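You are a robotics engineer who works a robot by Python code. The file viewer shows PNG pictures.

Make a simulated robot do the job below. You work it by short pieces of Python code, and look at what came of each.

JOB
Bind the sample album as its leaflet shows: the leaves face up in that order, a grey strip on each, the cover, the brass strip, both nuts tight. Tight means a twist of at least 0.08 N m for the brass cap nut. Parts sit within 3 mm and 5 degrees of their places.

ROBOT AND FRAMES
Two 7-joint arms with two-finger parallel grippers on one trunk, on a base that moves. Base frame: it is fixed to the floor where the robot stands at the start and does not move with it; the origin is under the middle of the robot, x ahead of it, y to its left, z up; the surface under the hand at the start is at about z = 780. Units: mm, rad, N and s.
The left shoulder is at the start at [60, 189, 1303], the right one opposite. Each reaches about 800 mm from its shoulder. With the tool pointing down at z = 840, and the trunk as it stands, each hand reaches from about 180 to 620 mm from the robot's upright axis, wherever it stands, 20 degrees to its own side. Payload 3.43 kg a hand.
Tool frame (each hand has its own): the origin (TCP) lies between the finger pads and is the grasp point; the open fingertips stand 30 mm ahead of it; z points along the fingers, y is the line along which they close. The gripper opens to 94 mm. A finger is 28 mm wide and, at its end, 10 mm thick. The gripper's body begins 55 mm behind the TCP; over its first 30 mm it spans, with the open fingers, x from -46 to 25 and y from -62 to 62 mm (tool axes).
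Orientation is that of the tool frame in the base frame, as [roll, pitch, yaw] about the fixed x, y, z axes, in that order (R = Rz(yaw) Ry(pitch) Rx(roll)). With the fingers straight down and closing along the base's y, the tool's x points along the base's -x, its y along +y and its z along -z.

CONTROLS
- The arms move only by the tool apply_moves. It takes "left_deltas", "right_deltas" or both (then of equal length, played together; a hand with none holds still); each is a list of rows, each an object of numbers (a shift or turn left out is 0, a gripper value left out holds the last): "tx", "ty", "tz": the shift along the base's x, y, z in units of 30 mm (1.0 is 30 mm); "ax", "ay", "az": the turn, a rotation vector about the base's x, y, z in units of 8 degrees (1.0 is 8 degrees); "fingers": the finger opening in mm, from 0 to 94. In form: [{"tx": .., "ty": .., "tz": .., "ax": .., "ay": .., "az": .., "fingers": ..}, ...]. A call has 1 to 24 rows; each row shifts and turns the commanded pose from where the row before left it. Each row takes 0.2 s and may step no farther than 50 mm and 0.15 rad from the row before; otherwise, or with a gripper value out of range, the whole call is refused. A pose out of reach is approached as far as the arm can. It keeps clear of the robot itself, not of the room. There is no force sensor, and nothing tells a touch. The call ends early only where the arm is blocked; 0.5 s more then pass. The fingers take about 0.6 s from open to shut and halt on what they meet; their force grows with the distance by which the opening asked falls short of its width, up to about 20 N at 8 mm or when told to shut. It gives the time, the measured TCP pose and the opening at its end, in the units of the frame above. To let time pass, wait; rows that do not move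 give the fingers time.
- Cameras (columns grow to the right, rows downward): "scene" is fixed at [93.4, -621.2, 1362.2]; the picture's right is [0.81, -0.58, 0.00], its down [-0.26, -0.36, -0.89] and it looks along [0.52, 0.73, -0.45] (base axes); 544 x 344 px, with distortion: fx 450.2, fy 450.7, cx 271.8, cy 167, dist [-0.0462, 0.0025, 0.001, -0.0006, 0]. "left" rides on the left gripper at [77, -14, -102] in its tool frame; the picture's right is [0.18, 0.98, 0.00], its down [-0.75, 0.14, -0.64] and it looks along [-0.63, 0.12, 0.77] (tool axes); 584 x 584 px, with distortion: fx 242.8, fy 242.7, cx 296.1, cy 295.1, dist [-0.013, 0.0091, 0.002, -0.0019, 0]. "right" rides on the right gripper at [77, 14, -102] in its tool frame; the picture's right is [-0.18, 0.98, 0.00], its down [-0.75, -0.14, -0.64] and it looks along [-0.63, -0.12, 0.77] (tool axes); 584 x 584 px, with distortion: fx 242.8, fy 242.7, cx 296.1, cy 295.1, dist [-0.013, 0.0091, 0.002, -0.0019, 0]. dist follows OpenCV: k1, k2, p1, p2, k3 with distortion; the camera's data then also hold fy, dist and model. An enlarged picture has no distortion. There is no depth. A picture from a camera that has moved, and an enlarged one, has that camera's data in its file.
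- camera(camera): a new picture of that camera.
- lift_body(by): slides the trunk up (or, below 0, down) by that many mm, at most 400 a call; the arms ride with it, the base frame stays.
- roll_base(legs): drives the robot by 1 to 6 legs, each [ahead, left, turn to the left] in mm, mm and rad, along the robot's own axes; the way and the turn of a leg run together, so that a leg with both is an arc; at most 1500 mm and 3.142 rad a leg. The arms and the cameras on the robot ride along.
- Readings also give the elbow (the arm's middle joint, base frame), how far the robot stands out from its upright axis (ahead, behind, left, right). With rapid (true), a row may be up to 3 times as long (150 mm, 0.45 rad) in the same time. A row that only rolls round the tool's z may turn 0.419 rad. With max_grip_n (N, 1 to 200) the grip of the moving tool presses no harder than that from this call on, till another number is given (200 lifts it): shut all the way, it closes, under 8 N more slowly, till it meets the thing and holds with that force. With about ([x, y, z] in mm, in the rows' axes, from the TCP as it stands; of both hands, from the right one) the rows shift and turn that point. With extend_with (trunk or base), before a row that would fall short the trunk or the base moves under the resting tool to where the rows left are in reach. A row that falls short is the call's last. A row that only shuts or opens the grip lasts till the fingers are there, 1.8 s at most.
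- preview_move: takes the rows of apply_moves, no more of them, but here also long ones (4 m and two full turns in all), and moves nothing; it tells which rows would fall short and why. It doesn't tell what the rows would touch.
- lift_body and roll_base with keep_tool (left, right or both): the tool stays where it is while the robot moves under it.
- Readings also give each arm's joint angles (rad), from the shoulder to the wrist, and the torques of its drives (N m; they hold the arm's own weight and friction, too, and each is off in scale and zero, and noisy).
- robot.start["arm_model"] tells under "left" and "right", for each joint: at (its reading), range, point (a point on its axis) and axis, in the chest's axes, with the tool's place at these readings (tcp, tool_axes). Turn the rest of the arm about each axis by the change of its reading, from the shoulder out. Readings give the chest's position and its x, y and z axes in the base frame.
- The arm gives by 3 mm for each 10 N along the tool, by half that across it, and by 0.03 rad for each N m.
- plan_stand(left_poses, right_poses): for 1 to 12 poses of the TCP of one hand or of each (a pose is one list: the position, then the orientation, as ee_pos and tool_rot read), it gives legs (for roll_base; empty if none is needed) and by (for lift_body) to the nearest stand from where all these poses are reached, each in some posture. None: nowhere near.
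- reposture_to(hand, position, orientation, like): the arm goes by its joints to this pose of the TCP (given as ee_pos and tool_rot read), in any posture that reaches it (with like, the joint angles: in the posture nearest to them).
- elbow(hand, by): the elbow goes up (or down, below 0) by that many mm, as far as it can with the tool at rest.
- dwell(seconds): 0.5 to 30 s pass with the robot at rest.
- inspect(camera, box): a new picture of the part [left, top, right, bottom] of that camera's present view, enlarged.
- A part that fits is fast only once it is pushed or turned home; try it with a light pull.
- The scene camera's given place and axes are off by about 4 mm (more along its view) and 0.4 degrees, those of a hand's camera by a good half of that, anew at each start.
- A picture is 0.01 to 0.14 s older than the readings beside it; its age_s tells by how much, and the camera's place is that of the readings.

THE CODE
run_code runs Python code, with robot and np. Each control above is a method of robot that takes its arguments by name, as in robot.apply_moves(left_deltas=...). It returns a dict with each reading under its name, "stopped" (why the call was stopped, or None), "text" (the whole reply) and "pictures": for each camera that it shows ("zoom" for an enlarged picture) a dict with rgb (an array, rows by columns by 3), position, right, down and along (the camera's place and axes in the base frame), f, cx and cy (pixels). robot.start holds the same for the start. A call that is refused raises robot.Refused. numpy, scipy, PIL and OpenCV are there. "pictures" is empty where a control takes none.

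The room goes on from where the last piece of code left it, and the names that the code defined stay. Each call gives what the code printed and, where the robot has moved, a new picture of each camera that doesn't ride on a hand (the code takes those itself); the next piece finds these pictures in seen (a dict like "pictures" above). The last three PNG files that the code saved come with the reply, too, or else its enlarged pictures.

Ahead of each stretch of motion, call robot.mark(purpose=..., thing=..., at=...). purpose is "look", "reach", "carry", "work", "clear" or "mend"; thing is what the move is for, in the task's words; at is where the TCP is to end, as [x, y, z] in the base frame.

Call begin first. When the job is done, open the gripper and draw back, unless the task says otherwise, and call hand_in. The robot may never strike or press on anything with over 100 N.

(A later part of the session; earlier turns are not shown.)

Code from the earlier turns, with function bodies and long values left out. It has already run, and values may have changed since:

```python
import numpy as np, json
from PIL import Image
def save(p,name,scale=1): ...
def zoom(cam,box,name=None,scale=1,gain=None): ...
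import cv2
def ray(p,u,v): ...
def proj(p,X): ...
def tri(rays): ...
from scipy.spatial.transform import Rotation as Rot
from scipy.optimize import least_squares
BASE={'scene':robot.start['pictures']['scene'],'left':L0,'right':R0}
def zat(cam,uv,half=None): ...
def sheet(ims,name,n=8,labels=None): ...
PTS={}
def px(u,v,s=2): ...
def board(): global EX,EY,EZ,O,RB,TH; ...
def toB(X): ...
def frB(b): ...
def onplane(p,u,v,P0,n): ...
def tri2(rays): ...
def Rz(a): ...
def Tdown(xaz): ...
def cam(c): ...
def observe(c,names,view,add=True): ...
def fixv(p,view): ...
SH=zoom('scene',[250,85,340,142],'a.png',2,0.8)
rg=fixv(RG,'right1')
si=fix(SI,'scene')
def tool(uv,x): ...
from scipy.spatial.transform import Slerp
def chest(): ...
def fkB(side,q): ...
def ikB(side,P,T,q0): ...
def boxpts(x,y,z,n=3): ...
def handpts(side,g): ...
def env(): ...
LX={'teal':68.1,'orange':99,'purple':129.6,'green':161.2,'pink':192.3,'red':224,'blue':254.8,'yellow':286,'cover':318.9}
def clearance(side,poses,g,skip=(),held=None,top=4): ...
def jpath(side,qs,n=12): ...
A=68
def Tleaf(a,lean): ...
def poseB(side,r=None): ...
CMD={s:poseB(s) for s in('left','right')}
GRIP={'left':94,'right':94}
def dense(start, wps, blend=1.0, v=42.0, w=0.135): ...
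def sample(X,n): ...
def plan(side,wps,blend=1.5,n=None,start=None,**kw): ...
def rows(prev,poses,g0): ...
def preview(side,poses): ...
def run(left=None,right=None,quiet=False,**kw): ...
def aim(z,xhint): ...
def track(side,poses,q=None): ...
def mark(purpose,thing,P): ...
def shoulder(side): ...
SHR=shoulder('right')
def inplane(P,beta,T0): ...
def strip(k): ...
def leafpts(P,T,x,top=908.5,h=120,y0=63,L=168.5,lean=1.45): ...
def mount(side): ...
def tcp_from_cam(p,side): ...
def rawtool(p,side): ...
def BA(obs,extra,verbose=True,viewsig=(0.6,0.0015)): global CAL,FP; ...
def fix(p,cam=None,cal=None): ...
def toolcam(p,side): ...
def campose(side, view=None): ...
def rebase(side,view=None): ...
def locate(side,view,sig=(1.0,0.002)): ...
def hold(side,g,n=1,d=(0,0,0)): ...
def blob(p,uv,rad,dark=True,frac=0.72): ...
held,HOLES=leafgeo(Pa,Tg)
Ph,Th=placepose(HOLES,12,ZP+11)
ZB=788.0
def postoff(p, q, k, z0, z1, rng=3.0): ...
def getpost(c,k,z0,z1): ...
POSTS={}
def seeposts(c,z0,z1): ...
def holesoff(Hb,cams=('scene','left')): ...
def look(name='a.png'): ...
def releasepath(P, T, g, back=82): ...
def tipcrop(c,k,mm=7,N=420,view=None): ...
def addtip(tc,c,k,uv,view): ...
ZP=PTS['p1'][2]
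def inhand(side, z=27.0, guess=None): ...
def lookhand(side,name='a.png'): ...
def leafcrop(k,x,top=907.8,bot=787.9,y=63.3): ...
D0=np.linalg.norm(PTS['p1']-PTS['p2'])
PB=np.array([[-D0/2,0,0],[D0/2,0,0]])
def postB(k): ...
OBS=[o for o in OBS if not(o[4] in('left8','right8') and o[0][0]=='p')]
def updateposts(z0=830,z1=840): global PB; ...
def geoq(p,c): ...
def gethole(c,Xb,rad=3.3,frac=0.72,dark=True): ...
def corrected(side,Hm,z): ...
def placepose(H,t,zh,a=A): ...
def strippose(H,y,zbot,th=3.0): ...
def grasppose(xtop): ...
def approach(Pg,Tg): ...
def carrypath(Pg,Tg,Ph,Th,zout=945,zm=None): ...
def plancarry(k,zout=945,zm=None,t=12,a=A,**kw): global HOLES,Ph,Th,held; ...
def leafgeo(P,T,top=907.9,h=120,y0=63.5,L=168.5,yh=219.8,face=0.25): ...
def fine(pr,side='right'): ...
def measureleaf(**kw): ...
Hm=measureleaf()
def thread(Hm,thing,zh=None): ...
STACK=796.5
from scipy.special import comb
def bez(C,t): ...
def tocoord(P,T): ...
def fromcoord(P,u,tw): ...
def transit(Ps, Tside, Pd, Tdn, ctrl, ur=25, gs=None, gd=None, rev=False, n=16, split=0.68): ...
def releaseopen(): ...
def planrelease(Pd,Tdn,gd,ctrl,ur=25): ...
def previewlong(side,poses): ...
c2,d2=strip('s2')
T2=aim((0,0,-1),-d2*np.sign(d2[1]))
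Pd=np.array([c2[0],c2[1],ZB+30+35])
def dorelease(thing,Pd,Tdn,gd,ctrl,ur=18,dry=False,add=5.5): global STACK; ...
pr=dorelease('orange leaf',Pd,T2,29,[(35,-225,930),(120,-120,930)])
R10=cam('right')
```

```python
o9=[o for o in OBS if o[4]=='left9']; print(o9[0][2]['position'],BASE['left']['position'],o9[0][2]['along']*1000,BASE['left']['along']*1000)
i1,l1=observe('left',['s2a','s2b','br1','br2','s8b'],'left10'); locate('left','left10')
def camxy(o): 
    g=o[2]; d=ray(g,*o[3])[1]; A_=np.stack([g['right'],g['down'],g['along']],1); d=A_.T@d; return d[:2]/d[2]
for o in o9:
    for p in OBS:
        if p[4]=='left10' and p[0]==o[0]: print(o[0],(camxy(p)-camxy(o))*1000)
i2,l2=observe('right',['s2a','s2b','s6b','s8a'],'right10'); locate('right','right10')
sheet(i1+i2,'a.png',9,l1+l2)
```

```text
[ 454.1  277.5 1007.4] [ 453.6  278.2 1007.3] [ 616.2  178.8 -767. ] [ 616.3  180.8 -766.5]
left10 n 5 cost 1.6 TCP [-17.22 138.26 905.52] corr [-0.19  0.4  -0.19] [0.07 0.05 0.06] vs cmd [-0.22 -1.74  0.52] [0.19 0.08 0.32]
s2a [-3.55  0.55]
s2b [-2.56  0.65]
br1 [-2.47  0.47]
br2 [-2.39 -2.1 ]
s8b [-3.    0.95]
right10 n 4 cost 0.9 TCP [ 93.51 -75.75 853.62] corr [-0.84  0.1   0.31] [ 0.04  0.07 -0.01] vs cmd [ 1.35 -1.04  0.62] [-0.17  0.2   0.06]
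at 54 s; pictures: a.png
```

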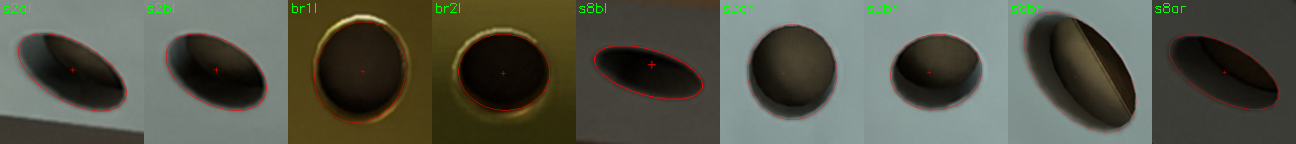

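```python
LVIEW='left10'; ZB=787.85
ims=updateposts(815,840)
def pickstrip(side,k,view,g=29,press=0.4,Tg=None,Pg=None,dry=False):
    CMD[side]=campose(side,view); P,T=CMD[side]
    if Tg is None:
        c,d=strip(k); Tg=aim((0,0,-1),d*np.sign(d@T[:,0])); Pg=np.array([c[0],c[1],ZB+30-press])
    pr=plan(side,[(Pg-9*Tg[:,2],Tg,g,.33),(Pg,Tg,g,.11)],blend=1.3)
    print(len(pr),preview(side,pr),clearance(side,[p[:2] for p in pr],g,top=5))
    if dry: return pr
    mark('reach','grey strip' if k!='br' else 'brass strip',Pg); r=run(**{side:pr+[(Pg,Tg,g),(Pg,Tg,0)]}); cam(side); return r
r=pickstrip('right','s2','right10'); print(r['right_joint torques'])
HS,ims=inhand('right'); 
p=zoom('right',[200,130,380,335]); Image.fromarray(np.hstack([p['rgb'][:560],np.vstack(ims+ims)])).save('a.png')
```

```text
scene 0 0.0 2.6; left 0 0.0 2.45; scene 1 -0.2 2.65; left 1 0.0 2.4; 
posts [-35.05  -0.53  34.82  -0.65] spacing 70.01
6 every row is in reach [(('tip', 'stack'), np.float64(-6.6), 3), (('tip', 'board'), np.float64(-0.4), 5), (('finger', 'stack'), np.float64(15.5), 5), (('finger', 'board'), np.float64(29.6), 5), (('body', 'post2'), np.float64(53.4), 5)]
right t 56.2 P [ 91.69 -74.16 817.2 ] err [-0.47  0.56 -0.25] rot [ 0.12 -0.03  0.02] grip 20.9 q [ 0.43  0.9   0.53  1.72 -0.74  0.   -0.55]
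[-1.27, -13.53, -4.81, -1.34, 0.33, -0.15, -0.02]
in hand [ 34.7   -0.04  27.   -35.16  -0.13  27.  ] spacing 69.86 z by spacing 27.02
at 56 s; pictures: scene, a.png
```

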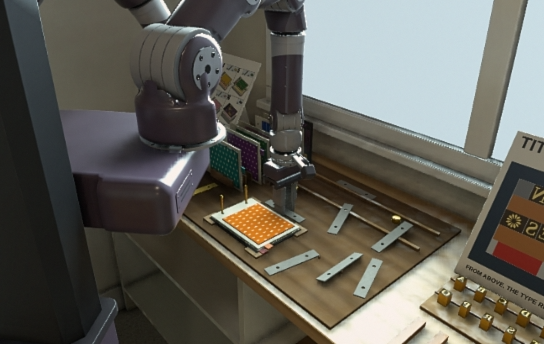

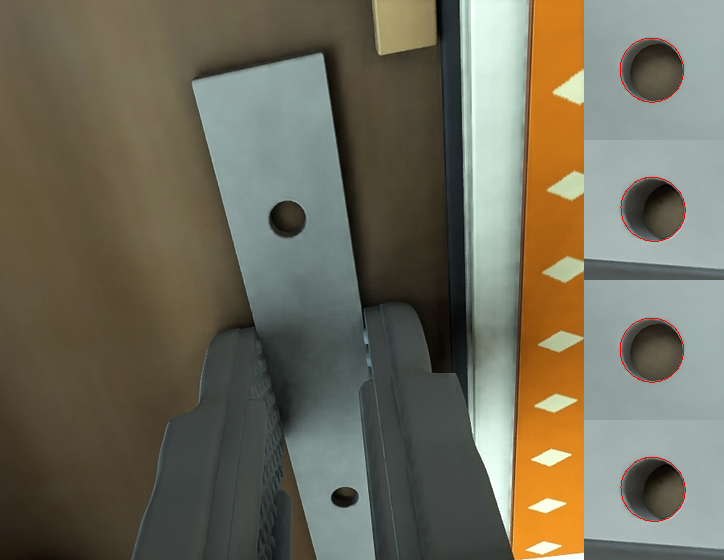

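```python
def stripheld(H):
    m=H.mean(0); u=(H[0]-H[1])/np.linalg.norm(H[0]-H[1]); v=np.cross([0,0,1],u)
    return np.array([m+a*u+b*v+[0,0,c] for a in np.linspace(-60,60,25) for b in(-10.6,-5,0,5,10.6) for c in(0,3)])
def carrystrip(side,HS,lift=30,thing='grey strip',th=3.0,extra=None,dry=False):
    P,T=CMD[side]; Ps,Ts=strippose(HS,0,ZP+5,th)
    R=Slerp([0,1],Rot.from_matrix([T,Ts])); d=Ps-P; dist=np.linalg.norm(d[:2]); f=max(0.5,1-55/dist)
    Pm=P+f*d; Pm[2]=Ps[2]+12
    wp=[(P+[0,0,lift],T,None,.4)]+(extra or [])+[(Pm,R(min(1,f+0.2)).as_matrix()),(Ps+[0,0,5],Ts,None,.7),(Ps,Ts,None,.2)]
    pr=plan(side,wp,blend=1.5); txt=preview(side,pr); cl=clearance(side,fine(pr,side)[3:],21,held=stripheld(HS),top=6); print(len(pr),txt,cl)
    if dry or 'every row' not in txt: return pr
    mark('carry',thing,Ps); run(**{side:pr}); return pr
def geoq(p,c): return fix(p,c)
def getpost(c,k,z0,z1):
    b=fix(BASE[c],c); p=zat(c,proj(b,frB(postB(k)+[0,0,(z0+z1)/2]))); return postoff(p,fix(p),k,z0,z1)
def measure(Hb,z1=None,dark=True,frac=0.72):
    cam('left'); pv=seeposts('left',STACK+4,z1 or 838)
    out=[];ims=[]
    for k in(0,1):
        rr=[]
        for c in('scene','left'):
            (o,d),im,_=gethole(c,Hb[k],dark=dark,frac=frac); ims.append(im); po,n=POSTS[c,k]; rr.append((o-po*n,d))
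        A_=[];b_=[]
        for o,d in rr:
            n=np.array([-d[1],d[0]]); n/=np.linalg.norm(n); A_.append(n); b_.append(n@o[:2])
        xy=np.linalg.solve(np.array(A_),np.array(b_)); zs=[o[2]+d[2]*((xy-o[:2])@d[:2])/(d[:2]@d[:2]) for o,d in rr]
        X=toB(np.r_[xy,np.mean(zs)]); out.append(X); print('hole',k,'off',X[:2]-postB(k)[:2],'z',np.round(zs,1),'planned',round(Hb[k][2],1))
    out=np.array(out); d=out[1]-out[0]; print('spacing %.2f yaw %.2f'%(np.linalg.norm(d),np.degrees(np.arctan2(d[1],d[0]))))
    Image.fromarray(np.hstack(ims+[np.vstack(pv)])).save('a.png'); return out
def holesB(side,H):
    X=CMD[side][0]+H@CMD[side][1].T; return X[np.argsort(X[:,0])]
pr=carrystrip('right',HS)
HS,_=inhand('right'); Hm=measure(holesB('right',HS)); lookhand('right','b.png')
```

```text
18 every row is in reach [(('held', 'post1'), np.float64(2.7), 32), (('held', 'post2'), np.float64(2.7), 32), (('tip', 'stack'), np.float64(4.5), 0), (('held', 'stack'), np.float64(7.8), 0), (('tip', 'post2'), np.float64(10.9), 25), (('held', 'board'), np.float64(18.6), 0)]
right t 60.5 P [ -1.3  -1.1 885.1] err [-0.94 -0.6   2.38] rot [-0.21 -0.11 -0.  ] grip 20.9 q [ 0.06  0.59  0.58  2.    0.15 -0.03  0.53]
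in hand [ 34.53   0.05  27.   -35.3    0.06  27.  ] spacing 69.83 z by spacing 27.07
left post 0 0.14 2.45
left post 1 0.14 2.4
hole 0 off [-2.45 -2.85] z [859.5 856.9] planned 855.6
hole 1 off [2.59 4.08] z [855.  858.1] planned 855.6
spacing 75.24 yaw 5.20
at 60 s; pictures: scene, a.png, b.png
```

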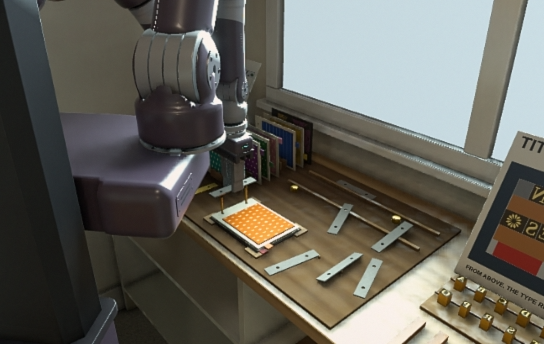

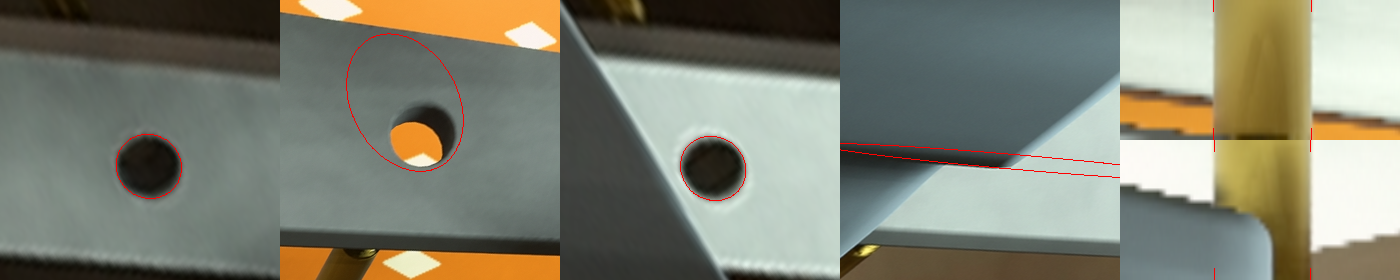

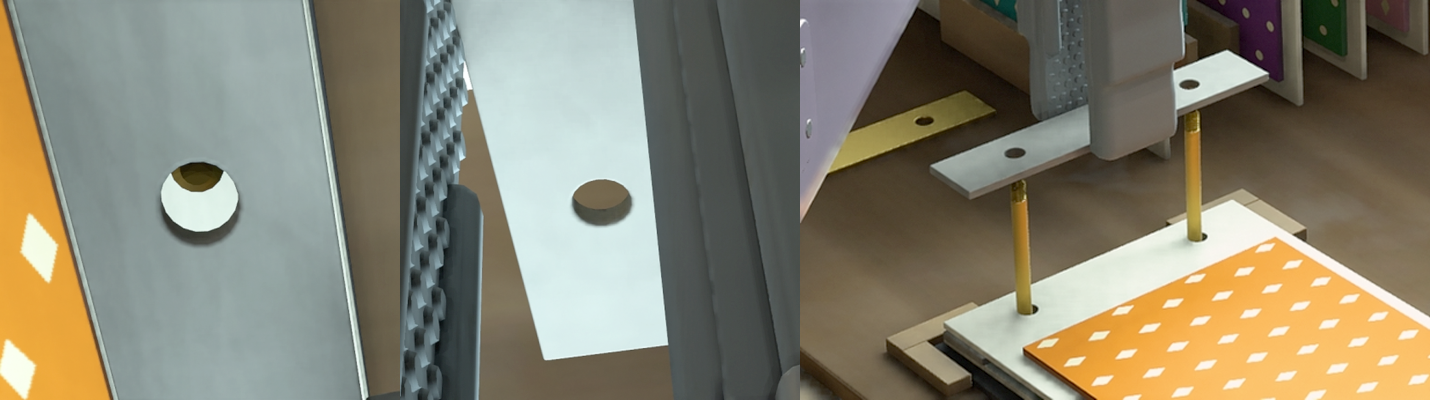

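```python
def findhole(im,c0,sr,R=30):
    g=cv2.GaussianBlur(im.astype(np.float32),(0,0),1.0); ang=np.linspace(0,6.283,32,endpoint=False); U=np.stack([np.cos(ang),np.sin(ang)],1); best=None
    H,W=g.shape[:2]
    def smp(c,s_):
        p=np.clip(np.round(c+U*R*s_).astype(int),0,[W-1,H-1]); return g[p[:,1],p[:,0]]
    for dx in range(-sr,sr+1,3):
        for dy in range(-sr,sr+1,3):
            c=np.array(c0)+[dx,dy]; ring=np.vstack([smp(c,1.25),smp(c,1.5)]); col=np.median(ring,0)
            f=lambda v:np.minimum(np.linalg.norm(v-col,axis=1),30)
            sc=np.mean(f(np.vstack([smp(c,.8),smp(c,.5)])))-np.mean(f(ring))
            if best is None or sc>best[0]: best=(sc,c,col)
    _,c,col=best; D=np.linalg.norm(g-col,axis=2); yy,xx=np.mgrid[:H,:W]
    lev=max(np.percentile(D[np.hypot(xx-c[0],yy-c[1])<R*0.85],25)*0.8,10); D=np.minimum(D/lev,1)
    return blob({'rgb':np.repeat((255*(1-D))[...,None],3,2)},c,R,frac=0.5)
def gethole(c,Xb,rad=3.3,n=None,sr=45,**kw):
    X=frB(Xb); b=fix(BASE[c],c); p=zat(c,proj(b,X)); q=fix(p,c); uv=proj(q,X)
    n=np.array([0,0,1.]) if n is None else RB@n; u=EX-n*(EX@n); u/=np.linalg.norm(u); v=np.cross(n,u)
    ang=np.linspace(0,6.283,24,endpoint=False); E=proj(q,X+rad*(np.outer(np.cos(ang),u)+np.outer(np.sin(ang),v)))-uv
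    M=np.linalg.lstsq(np.stack([np.cos(ang),np.sin(ang)],1),E,rcond=None)[0].T/30
    Aw=np.c_[M,uv-M@np.array([110,110])]; im=cv2.warpAffine(p['rgb'],Aw,(220,220),flags=cv2.INTER_CUBIC|cv2.WARP_INVERSE_MAP,borderMode=cv2.BORDER_REPLICATE)
    cc,e=findhole(im,(110,110),sr); im=(255*(im/255.)**0.75).astype(np.uint8)
    if e is not None: cv2.ellipse(im,e,(255,0,0),1)
    uvf=Aw@np.r_[cc,1]; return ray(q,*uvf),im,(p,uvf)
def measure(Hb,use=(('scene',0),('left',0),('scene',1),('left',1)),n=None,z1=838,sr=45):
    cam('left'); pv=seeposts('left',STACK+4,z1); rays=[];ims=[]
    if ('left',1) not in use: POSTS['left',1]=POSTS['left',0]
    for c,k in use:
        (o,d),im,_=gethole(c,Hb[k],n=n,sr=sr); ims.append(im); po,nn=POSTS[c,k]; rays.append((k,toB(o-po*nn),RB.T@d))
    def model(x):
        u=np.array([np.cos(x[3]),np.sin(x[3]),x[4]]); return np.array([x[:3]-u*D0/2,x[:3]+u*D0/2])
    def f(x):
        Hh=model(x); r=[]
        for k,o,d in rays:
            nn=np.array([-d[1],d[0],0]); nn/=np.linalg.norm(nn); r+=[(Hh[k]-o)@nn/0.12,(Hh[k]-o)@np.cross(d,nn)/0.5]
        return np.r_[r,x[4]/0.01]
    s=least_squares(f,np.r_[Hb.mean(0),0,0]); Hm=model(s.x)
    print('off',(Hm-PB)[:,:2].ravel(),'z',Hm[:,2],'planned',Hb[:,2],'res',s.fun)
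    Image.fromarray(np.hstack(ims+[cv2.resize(np.vstack(pv),(220,220))])).save('a.png'); return Hm
SUSE=(('scene',0),('left',0),('scene',1))
Hm=measure(holesB('right',HS),SUSE)
tc=tipcrop('right',0); Image.fromarray(tc[0]).save('b.png'); P,T=campose('right'); print((P+HS@T.T))
```

```text
left post 0 0.14 2.45
left post 1 0.14 2.4
off [-0.14  0.58 -0.14  0.5 ] z [857.18 857.33] planned [855.64 855.64] res [ 0.03 -0.    0.05  0.23  0.03 -0.18  0.22]
[[-35.42  -0.44 855.78]
 [ 34.45  -0.4  855.82]]
at 60 s; pictures: a.png, b.png
```

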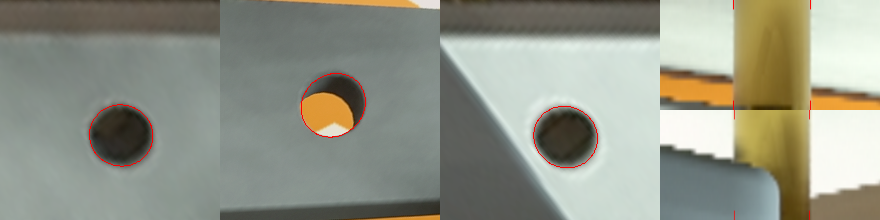

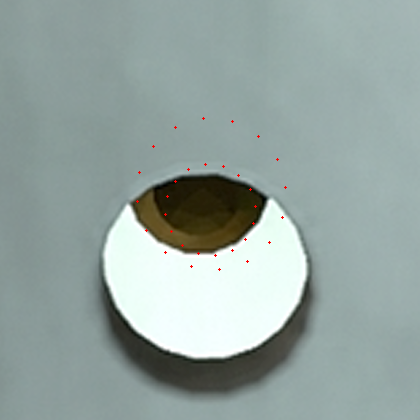

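```python
def threadstrip(side,Hm,thing='grey strip',th=3.0,gap=1.0,ztop=None):
    Pa,Ta=corrected(side,Hm,ZP+th+2.5); dz=np.array([0,0,1.]); zend=ztop or STACK+gap+th; Pe=Pa+(zend-(ZP+th+2.5))*dz
    wp=[(Pa,Ta,None,.1),(Pa-7*dz,Ta,None,.1)]
    if zend<ZP+th-14: wp+=[(Pe+5*dz,Ta,None,.3)]
    pr=plan(side,wp+[(Pe,Ta,None,.12)],blend=1)
    mark('carry',thing,Pe); r=run(**{side:pr}); lookhand(side); return r
r=threadstrip('right',Hm)
def plantoleaf(xtop,ur=20,ctrl=None,gp=None):
    P,T=CMD['right']; Pg,Tg=gp or grasppose(xtop); Pu=P.copy(); Pu[2]=ZP+30+12
    Ps=Pg-150*Tg[:,2]
    ctrl=ctrl or [((xtop+90)/2,-150,975),(35,-35,935)]
    wp=[(Pu,T,30,.6)]+transit(Ps,Tg,Pu,T,ctrl,ur,16,30,rev=True)
    return plan('right',wp,blend=1.5,start=(P,T,30),w=0.142)
for ur in(15,22,30):
    pr=plantoleaf(LX['yellow'],ur); print(ur,len(pr),previewlong('right',pr)[:200])
pr=plantoleaf(LX['yellow'],22); print(track('right',pr)); print(clearance('right',[p[:2] for p in pr],[p[2] for p in pr],top=8))
```

```text
right t 62.4 P [ -1.15  -1.72 832.4 ] err [-0.94 -0.68  0.94] rot [-0.38 -0.23 -0.02] grip 20.9 q [ 0.06  0.73  0.68  1.84  0.06 -0.11  0.62]
15 18 every row is in reach
22 18 every row is in reach
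30 19 every row is in reach
[[ 0.06  0.63  0.8   1.76  0.02 -0.05  0.66  0.    0.8 ]
 [ 0.06  0.56  0.78  1.82  0.05 -0.02  0.63  0.    0.74]
 [ 0.07  0.49  0.75  1.89  0.73 -0.   -0.08  0.    0.67]
 [ 0.11  0.42  0.77  1.94  0.07 -0.06  0.46  0.    0.62]
 [ 0.18  0.36  0.78  1.99  0.03 -0.15  0.31  0.    0.58]
 [ 0.26  0.33  0.79  2.02  0.02 -0.24  0.14  0.    0.54]
 [ 0.35  0.31  0.78  2.04 -0.03 -0.32 -0.    0.    0.53]
 [ 0.47  0.32  0.76  2.03 -0.23 -0.38 -0.03  0.    0.54]
 [ 0.59  0.36  0.71  1.98 -0.57 -0.41  0.07  0.    0.58]
 [ 0.7   0.43  0.65  1.92 -0.94 -0.46  0.24  0.    0.64]
 [ 0.78  0.53  0.57  1.85 -1.25 -0.54  0.38  0.    0.71]
 [ 0.84  0.69  0.4   1.83 -1.45 -0.65  0.44  0.    0.74]
 [ 0.87  0.87  0.21  1.81 -1.6  -0.76  0.48  0.    0.67]
 [ 0.89  0.97  0.17  1.68 -1.72 -0.89  0.52  0.    0.62]
 [ 0.9   1.07  0.16  1.51 -1.81 -1.02  0.55  0.    0.61]
 [ 0.89  1.18  0.16  1.32 -1.86 -1.16  0.57  0.    0.61]
 [ 0.88  1.3   0.16  1.11 -1.89 -1.28  0.59  0.    0.61]
 [ 0.87  1.35  0.16  1.02 -1.89 -1.33  0.61  0.    0.61]]
[(('tip', 'stack'), np.float64(7.8), 0), (('finger', 'post1'), np.float64(19.2), 0), (('finger', 'post2'), np.float64(19.6), 0), (('tip', 'post2'), np.float64(20.2), 2), (('tip', 'post1'), np.float64(20.9), 0), (('tip', 'board'), np.float64(22.0), 0), (('body', 'lefthand'), np.float64(35.0), 0), (('body', 'teal'), np.float64(37.7), 0)]
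at 62 s; pictures: scene, a.png
```

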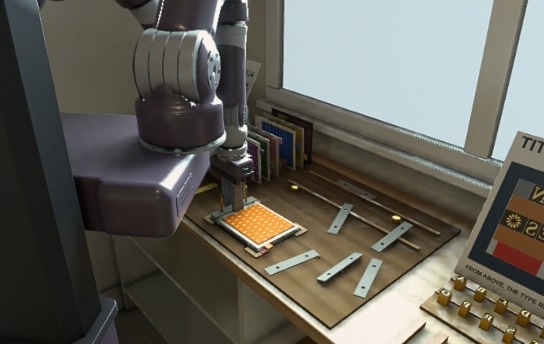

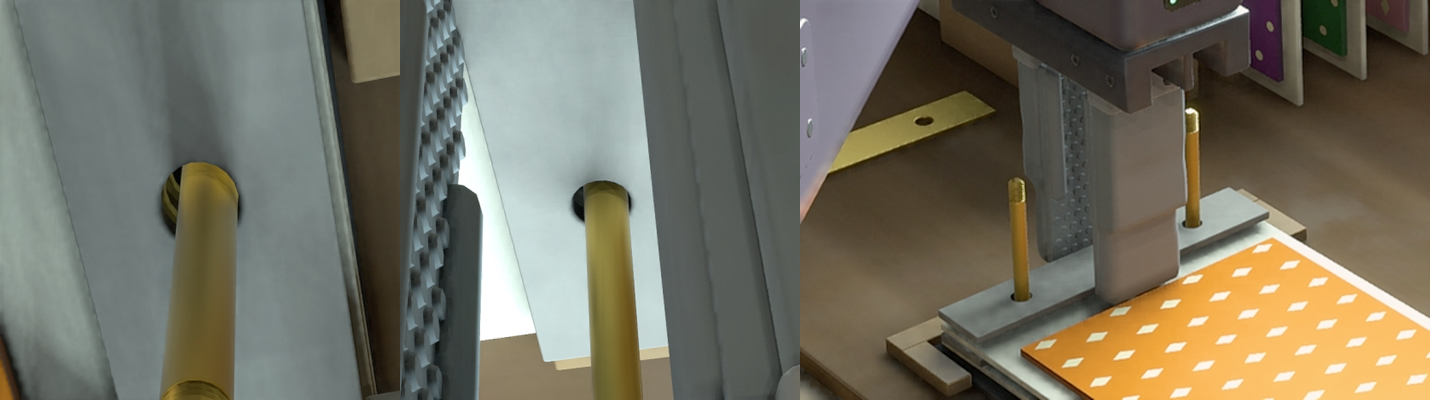

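```python
def gotoleaf(k,ur=20,ctrl=None,gp=None):
    P,T=CMD['right']; pr=plantoleaf(LX[k],ur,ctrl,gp); al=[(P,T,30)]*2+pr
    txt=preview('right',al); cl=clearance('right',[p[:2] for p in pr],[p[2] for p in pr],top=6); print(len(al),txt,cl)
    if 'every row' not in txt or cl[1][1]<8: print('NOT RUN'); return
    mark('clear','grey strip',P+[0,0,55]); run(right=al[:2],quiet=True)
    mark('reach',k+' leaf' if k!='cover' else 'cover',pr[-1][0]); run(right=pr)
gotoleaf('yellow')
ims,LC_=leafcrop('yellow',LX['yellow']); sheet(ims,'b.png'); look()
```

```text
20 every row is in reach [(('tip', 'stack'), np.float64(7.8), 0), (('finger', 'post1'), np.float64(19.2), 0), (('finger', 'post2'), np.float64(19.6), 0), (('tip', 'post2'), np.float64(20.1), 2), (('tip', 'post1'), np.float64(20.9), 0), (('tip', 'board'), np.float64(21.9), 0)]
right t 67.3 P [283.85 -49.61 935.4 ] err [ 0.08 -0.03 -0.77] rot [0.17 0.01 0.18] grip 15.8 q [ 0.88  1.41 -0.    1.13 -1.89 -1.32  0.59]
at 67 s; pictures: scene, b.png, a.png
```

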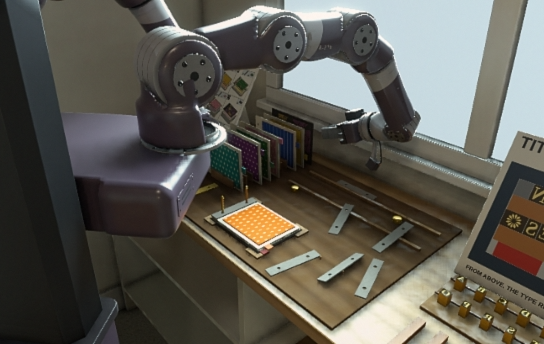

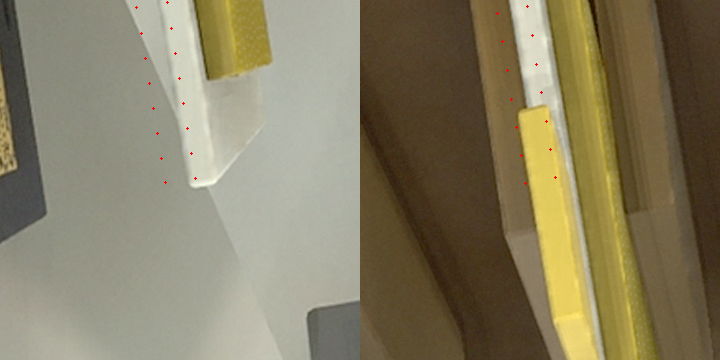

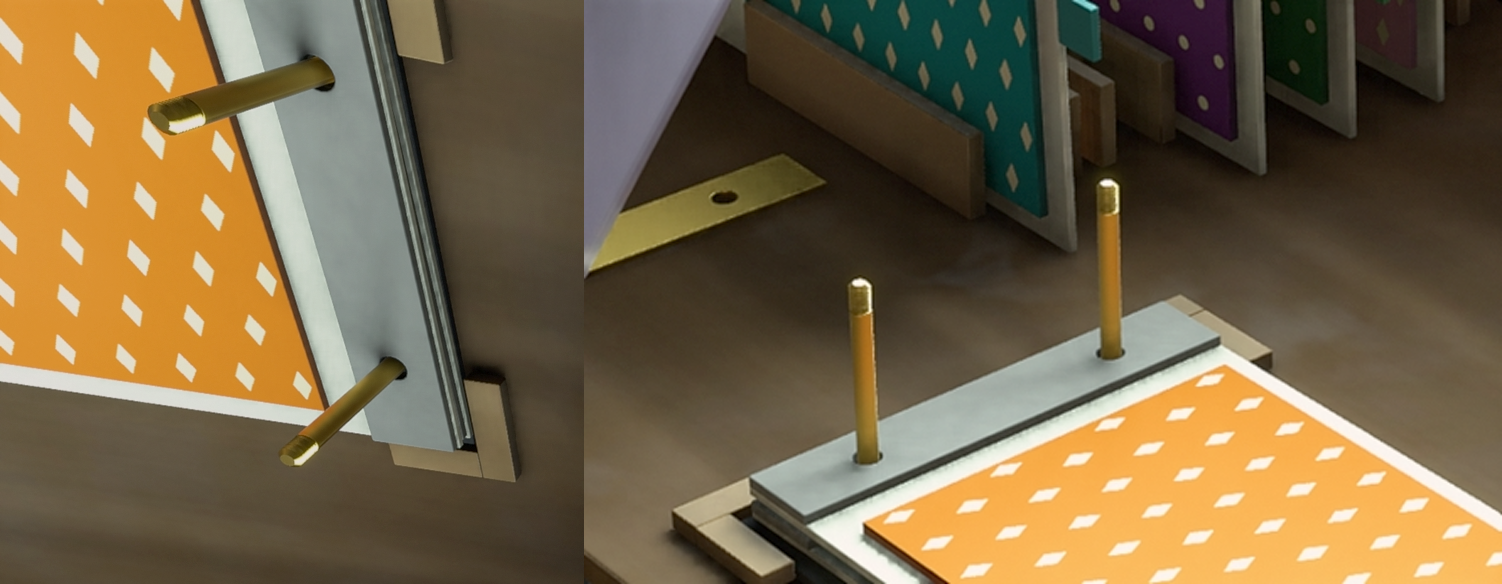

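```python
def boardshift():
    out={}
    for k in['br1','br2','s3a','s3b','s4a','s4b','s5a','s5b','s6a','s7a','s7b','s8a','s8b']:
        if k[:2] in USED: continue
        Xb=toB(PTS[k]); (o,d),im,_=gethole('scene',Xb,sr=30); X=toB(o+d*(Xb[2]-o[2])/d[2]); out[k]=(X-Xb,im); print(k,(X-Xb)[:2],end='; ')
    print(); return out
USED={'s1','s2'}
bs=boardshift(); sheet([cv2.resize(v[1],(110,110)) for v in bs.values()],'a.png',13,list(bs))
new=zoom('scene',[175,40,265,97]); 
SI2=zoom('scene',[380,140,470,197]); SH2=zoom('scene',[250,85,340,142])
f=lambda p:cv2.cvtColor(p['rgb'],cv2.COLOR_RGB2GRAY).astype(np.float32)
print(cv2.phaseCorrelate(f(SH)[:130,:300],f(SH2)[:130,:300]),cv2.phaseCorrelate(f(SH)[170:,:400],f(SH2)[170:,:400]))
SK=zoom('scene',[195,205,285,262],'b.png',2,0.7)
```

```text
br1 [-1.73 -3.83]; br2 [ 0.04 -1.93]; s3a [ 0.51 -2.4 ]; s3b [ 0.53 -2.32]; s4a [ 0.58 -1.91]; s4b [ 0.62 -1.96]; s5a [ 0.85 -2.18]; s5b [ 0.81 -2.12]; s6a [ 0.64 -1.92]; s7a [ 0.67 -1.98]; s7b [ 0.49 -1.94]; s8a [ 0.14 -1.99]; s8b [ 0.5  -1.78]; 
((0.016215677939868556, 0.4982245649705419), 0.9632777738217955) ((1.7499553881144152, 1.050896591588156), 0.6910087746514214)
at 67 s; pictures: a.png, b.png
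```

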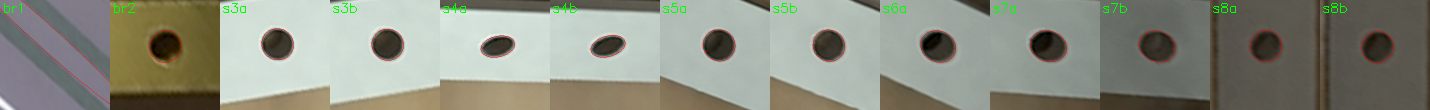

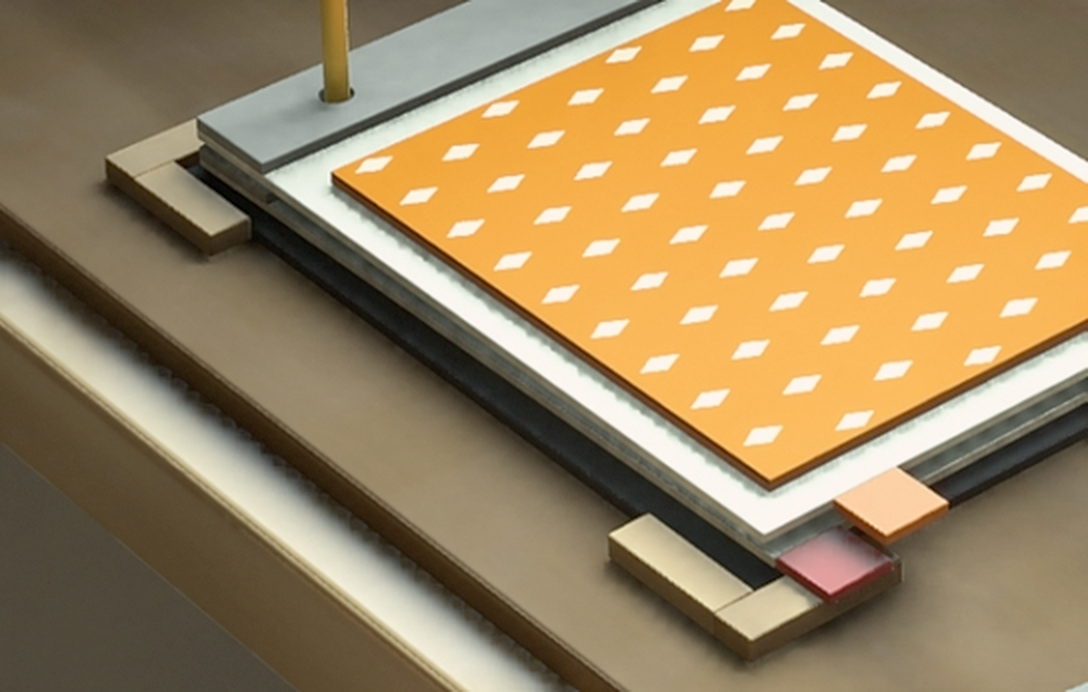

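```python
SHIFT=np.array([0.5,-2.0,0])
for k in PTS: PTS[k]=PTS[k]+RB@SHIFT
PB=PB+SHIFT; BS=SHIFT.copy()
cam('left'); i1,l1=observe('left',['br1','br2','s8a','s8b','s6b'],'left11'); locate('left','left11'); LVIEW='left11'
ims=updateposts(815,840)
SL=zoom('scene',[205,175,265,232],'b.png',2,0.7); LI=zat('left',proj(fix(BASE['left'],'left'),frB((0,0,803))),75); save(LI,'c.png',1.8); sheet(i1,'a.png')
```

```text
left11 n 4 cost 3.2 TCP [-16.63 138.73 904.6 ] corr [0.56 0.18 0.88] [ 0.03 -0.12  0.06] vs cmd [ 0.37 -1.27 -0.4 ] [0.06 0.02 0.21]
scene 0 0.2 2.55; left 0 -0.3 2.45; scene 1 0.2 2.6; left 1 -0.26 2.45; 
posts [-34.85  -2.61  35.02  -2.71] spacing 69.86
at 67 s; pictures: b.png, c.png, a.png
```

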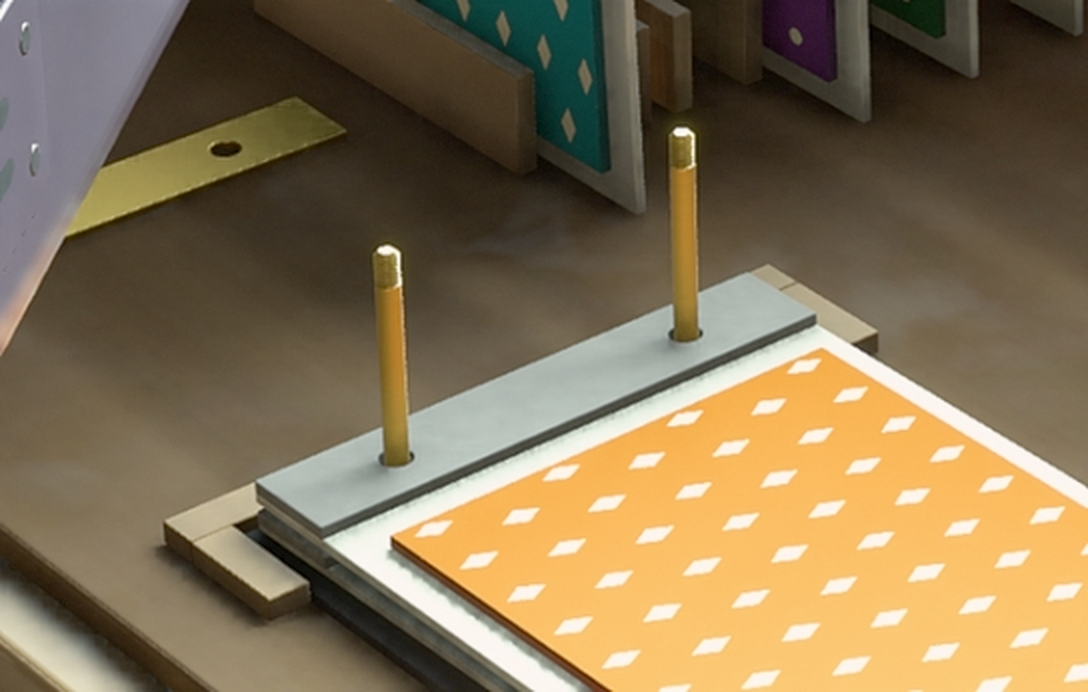

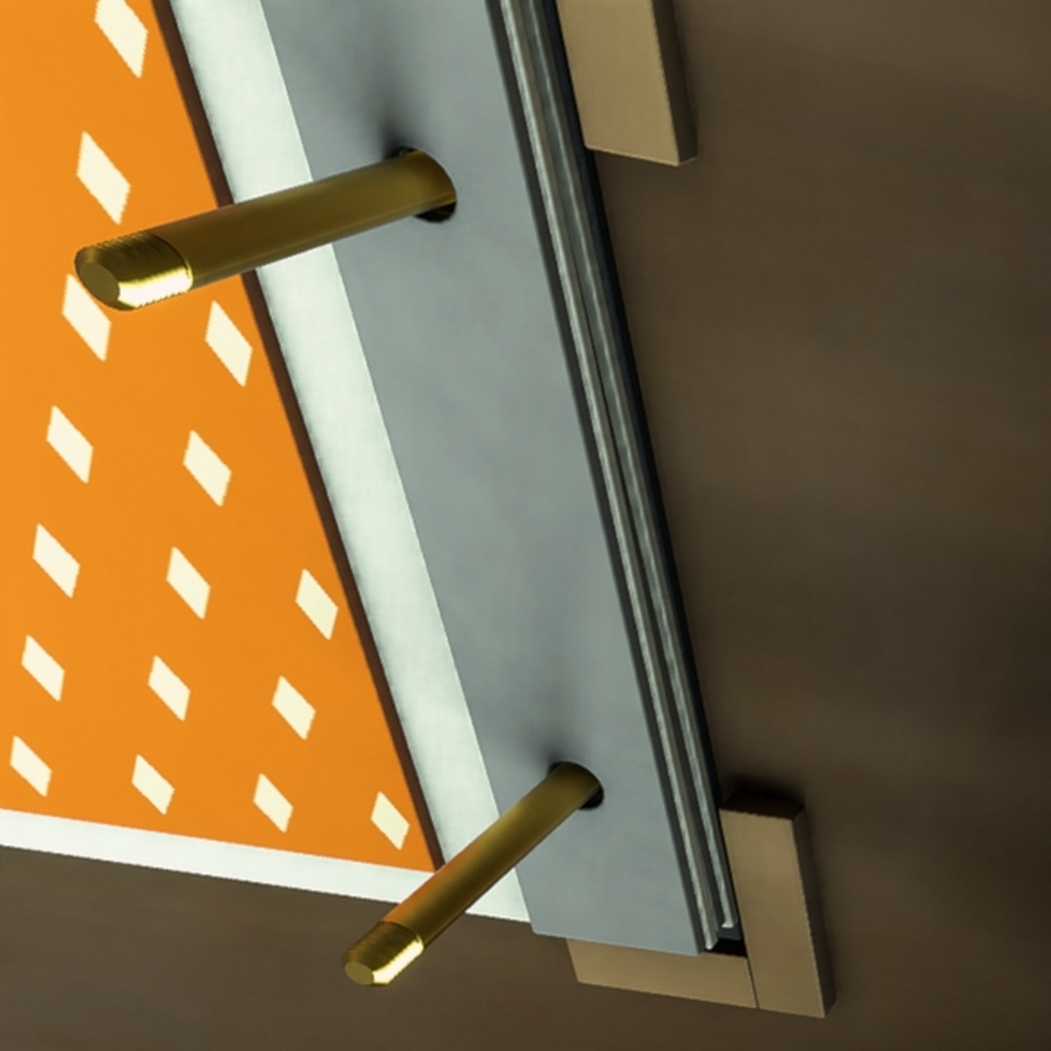

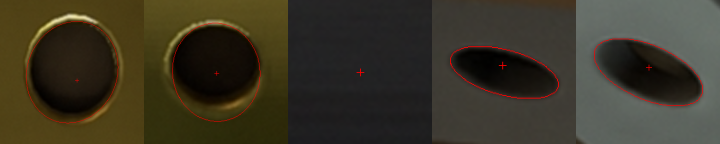

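```python
sl=fix(SL,'scene'); li=fixv(LI,'left11')
for n,a_,b_ in(('strip far outer',(749,272),(697,954)),('strip far inner',(816,317),(532,932)),('swatch far',(822,349),(435,870)),('bracket',(769,265),(826,1017)),('tip2',(682,131),(360,972)),('tip1',(386,250),(97,281))):
    X,e=tri([ray(sl,*px(*a_)),ray(li,*px(*b_,1.8))]); print(n,toB(X),np.round(e,2))
print(toB(onplane(sl,*px(396,459),frB(PB[0]),np.array([.58,.81,0]))),toB(onplane(sl,*px(686,335),frB(PB[1]),np.array([.58,.81,0]))))
```

```text
strip far outer [ 59.71   8.28 801.42] [0.22 0.22]
strip far inner [ 59.71 -13.54 801.22] [0.29 0.29]
swatch far [ 52.16 -24.19 801.33] [0.1 0.1]
bracket [ 74.51  20.22 792.2 ] [0.1 0.1]
tip2 [ 35.09  -2.7  847.37] [0.26 0.26]
tip1 [-34.88  -2.66 847.41] [0.05 0.05]
[-34.95  -2.53 801.46] [ 35.06  -2.74 801.53]
at 67 s; pictures: none, as the robot has not moved
```

```python
def leafx(LC_,uv,i=0):
    p,u0,s,N=LC_[i]; X=toB(onplane(fix(p),*(u0+(np.array(uv)-N/2)/s),frB((0,63.4+BS[1],0)),EY)); print('corner',X); return X
def grasppose(xtop,dz=0): return np.array([xtop-1.5+0.7,89.5+BS[1],880+dz]),Tleaf(A,1.45)
def gripleaf(k,X,gp=None):
    rebase('right'); Pg,Tg=gp or grasppose(X[0],X[2]-907.9)
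    pr=plan('right',approach(Pg,Tg),blend=1.5); txt=preview('right',pr); cl=clearance('right',[p[:2] for p in pr],16,skip=(k,),top=6); print(len(pr),txt,cl)
    if 'every row' not in txt: return
    mark('reach',k+' leaf' if k!='cover' else 'cover',Pg); r=run(right=pr+[(Pg,Tg,0)])
    cam('right'); zoom('right',[200,10,400,350],'b.png',1.2,0.45)
STACK=801.8
X=leafx(LC_,(201,186)); gripleaf('yellow',X)
pr=plancarry('yellow',y0=63.5+BS[1],yh=219.8+BS[1])
```

```text
corner [284.23  61.4  908.45]
8 every row is in reach [(('finger', 'blue'), np.float64(0.9), 4), (('tip', 'blue'), np.float64(5.9), 3), (('finger', 'cover'), np.float64(9.1), 7), (('body', 'blue'), np.float64(12.4), 7), (('tip', 'cover'), np.float64(13.9), 7), (('body', 'cover'), np.float64(14.3), 7)]
right t 69.7 P [283.22  86.13 881.7 ] err [-0.21 -1.37  1.15] rot [ 0.06  0.   -0.05] grip 9.0 q [ 0.6   1.59 -0.01  0.95 -1.68 -1.18  0.63]
21 [  33.57 -130.77  884.18] every row is in reach
[(('held', 'post1'), np.float64(2.9), 19), (('held', 'post2'), np.float64(2.9), 19), (('finger', 'blue'), np.float64(4.9), 0), (('tip', 'blue'), np.float64(9.8), 0), (('finger', 'cover'), np.float64(12.8), 0), (('tip', 'cover'), np.float64(17.6), 0), (('held', 'board'), np.float64(21.4), 0)]
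at 70 s; pictures: scene, b.png
```

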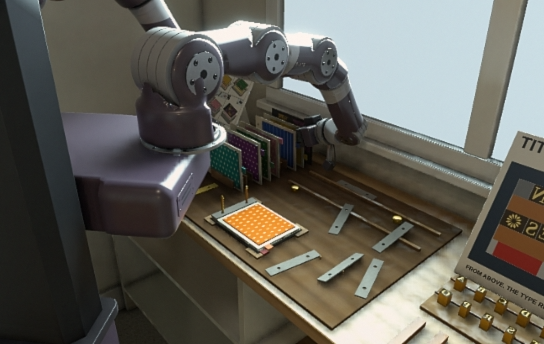

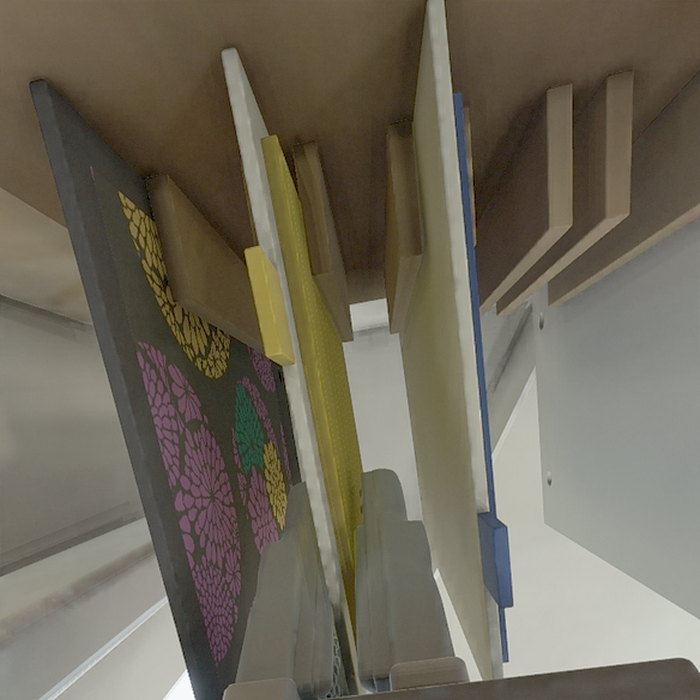

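```python
RS=zoom('right',[0,150,240,390],'b.png',1.5,0.55)
mark('carry','yellow leaf',Ph); r=run(right=pr)
def measureleaf(**kw): return measure(holesB('right',HOLES),n=-CMD['right'][1][:,1]*np.sign(-CMD['right'][1][2,1]),**kw)
Hm=measureleaf()
```

```text
right t 74.3 P [  32.79 -130.18  884.6 ] err [-0.78  0.59  0.42] rot [-0.14 -0.05  0.14] grip 8.9 q [ 1.15  1.37  0.22  1.52 -2.38 -1.39  1.67]
left post 0 -0.34 2.45
left post 1 -0.3 2.4
off [0.95 1.57 0.95 1.77] z [856.17 856.19] planned [856.7 856.7] res [-0.    0.16 -0.11 -0.18 -0.04 -0.16  0.08  0.15  0.03]
at 74 s; pictures: scene, b.png, a.png
```

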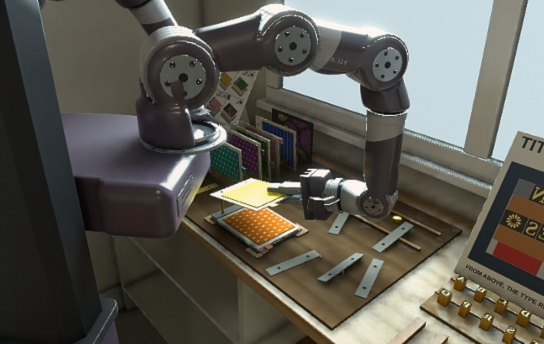

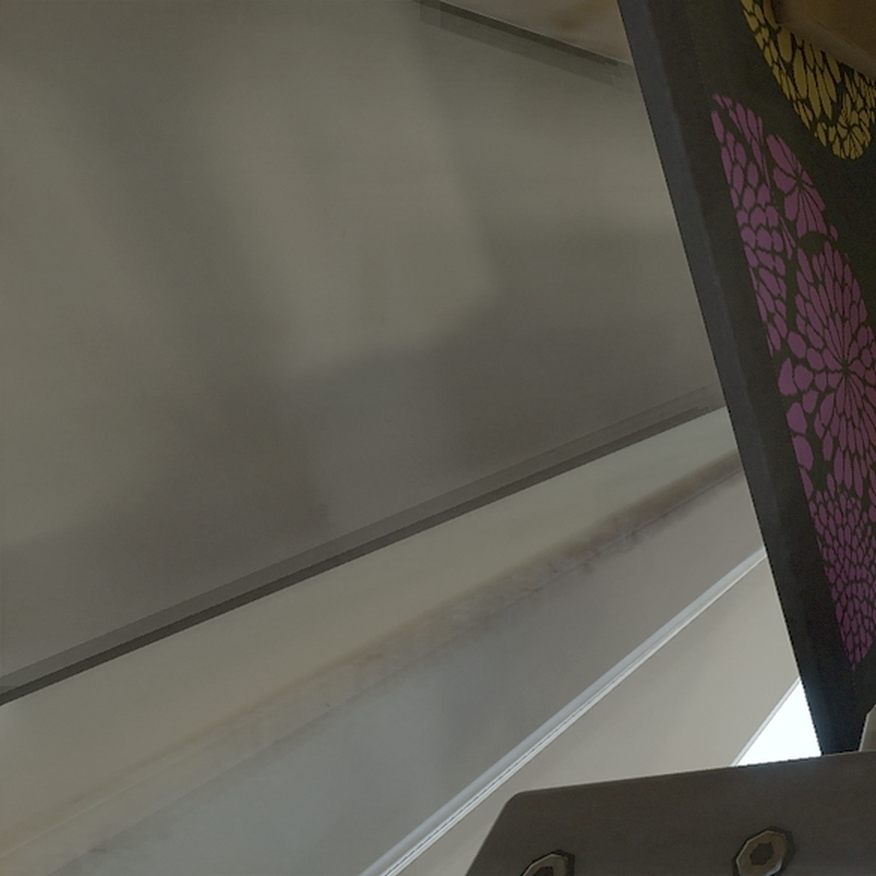

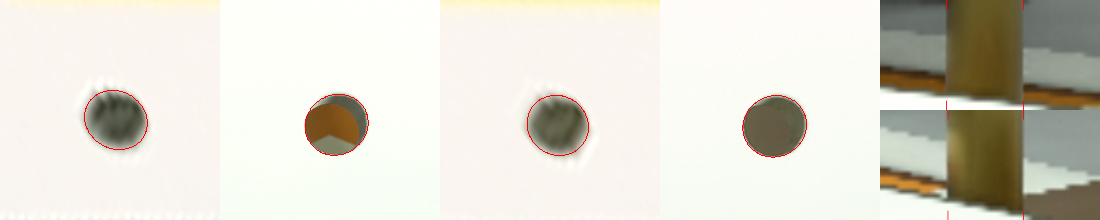

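```python
def thread(Hm,thing,zh=None):
    zh=zh or max(817,STACK+8)
    Pa,Ta=corrected('right',Hm,ZP+4.5); dz=np.array([0,0,1.])
    pr=plan('right',[(Pa,Ta,None,.1),(Pa-9*dz,Ta,None,.11),(Pa+(zh-ZP-4.5)*dz+[0,-0.2,0],Ta,None,.2)],blend=1)
    mark('carry',thing,pr[-1][0]); r=run(right=pr); look(); return r
r=thread(Hm,'yellow leaf')
rs=fix(RS,'right')
print('sill bot',tri2([ray(rs,*px(400,655,1.5)),ray(rg,*px(438,513,1.5))])[0],'top',tri2([ray(rs,*px(550,730,1.5)),ray(rg,*px(438,600,1.5))])[0],tri2([ray(rs,*px(550,730,1.5)),ray(si,*px(544,293))])[0])
c3,d3=strip('s3'); T3=aim((0,0,-1),-d3); Pd=np.array([c3[0],c3[1],ZB+65]); print(Pd)
for ur in(0,6,12):
    pr=dorelease('yellow leaf',Pd,T3,29,[(30,-230,905),(15,-230,895)],ur,dry=True)
print(track('right',pr)[4:])
```

```text
right t 76.3 P [  32.3  -131.14  843.9 ] err [ 0.06  1.6  -1.11] rot [ 0.08 -0.15  0.24] grip 8.9 q [ 1.16  1.51  0.21  1.39 -2.39 -1.4   1.67]
sill bot [360.26   0.   878.02] top [360.99   0.   898.34] [363.14   0.   899.61]
[ -25.32 -229.16  852.85]
3 17 every row is in reach [(('tip', 'stack'), np.float64(3.6), 2), (('finger', 'stack'), np.float64(4.3), 2), (('body', 's4'), np.float64(9.6), 6), (('body', 'stack'), np.float64(13.5), 0)] [(('tip', 'board'), np.float64(26.5), 0), (('body', 's4'), np.float64(28.8), 0), (('tip', 'stack'), np.float64(29.7), 0), (('finger', 'board'), np.float64(33.2), 0)]
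NOT RUN
3 17 every row is in reach [(('tip', 'stack'), np.float64(3.6), 2), (('finger', 'stack'), np.float64(4.3), 2), (('body', 's4'), np.float64(9.7), 6), (('body', 'stack'), np.float64(13.5), 0)] [(('tip', 'board'), np.float64(26.8), 0), (('tip', 'stack'), np.float64(30.3), 0), (('body', 's4'), np.float64(30.5), 0), (('finger', 'board'), np.float64(34.0), 0)]
NOT RUN
3 18 every row is in reach [(('tip', 'stack'), np.float64(3.6), 2), (('finger', 'stack'), np.float64(4.3), 2), (('body', 's4'), np.float64(9.6), 6), (('body', 'stack'), np.float64(13.5), 0)] [(('tip', 'board'), np.float64(26.0), 0), (('body', 's4'), np.float64(29.0), 0), (('tip', 'stack'), np.float64(29.5), 0), (('finger', 'board'), np.float64(33.0), 0)]
NOT RUN
[[ 1.23  1.57  0.09  1.41 -2.46 -1.43  1.7   0.    0.41]
 [ 1.29  1.58  0.08  1.36 -2.51 -1.47  1.72  0.    0.35]
 [ 1.33  1.59  0.07  1.32 -2.56 -1.5   1.74  0.    0.3 ]
 [ 1.36  1.53  0.08  1.38 -2.57 -1.42  1.72  0.    0.29]
 [ 1.38  1.43  0.07  1.55 -2.53 -1.25  1.66  0.    0.33]
 [ 1.39  1.33  0.05  1.72 -2.47 -1.07  1.59  0.    0.39]
 [ 1.39  1.24  0.05  1.86 -2.39 -0.9   1.5   0.    0.48]
 [ 1.38  1.14  0.09  1.98 -2.26 -0.74  1.39  0.    0.54]
 [ 1.36  0.99  0.22  2.03 -2.08 -0.6   1.24  0.    0.54]
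 [ 1.33  0.8   0.46  2.01 -1.85 -0.49  1.06  0.    0.56]
 [ 1.29  0.58  0.72  1.95 -1.57 -0.41  0.86  0.    0.62]
 [ 1.22  0.43  0.89  1.94 -1.17 -0.35  0.55  0.    0.62]
 [ 1.14  0.36  0.94  2.   -0.61 -0.35  0.12  0.    0.57]
 [ 1.03  0.34  0.98  2.02 -0.17 -0.39 -0.16  0.    0.54]
 [ 0.99  0.36  0.99  2.    0.   -0.34 -0.2   0.    0.56]
 [ 1.01  0.42  1.    1.96  0.01 -0.27 -0.14  0.    0.61]
 [ 1.02  0.45  1.    1.93  0.01 -0.25 -0.12  0.    0.63]]
at 76 s; pictures: scene, a.png
```

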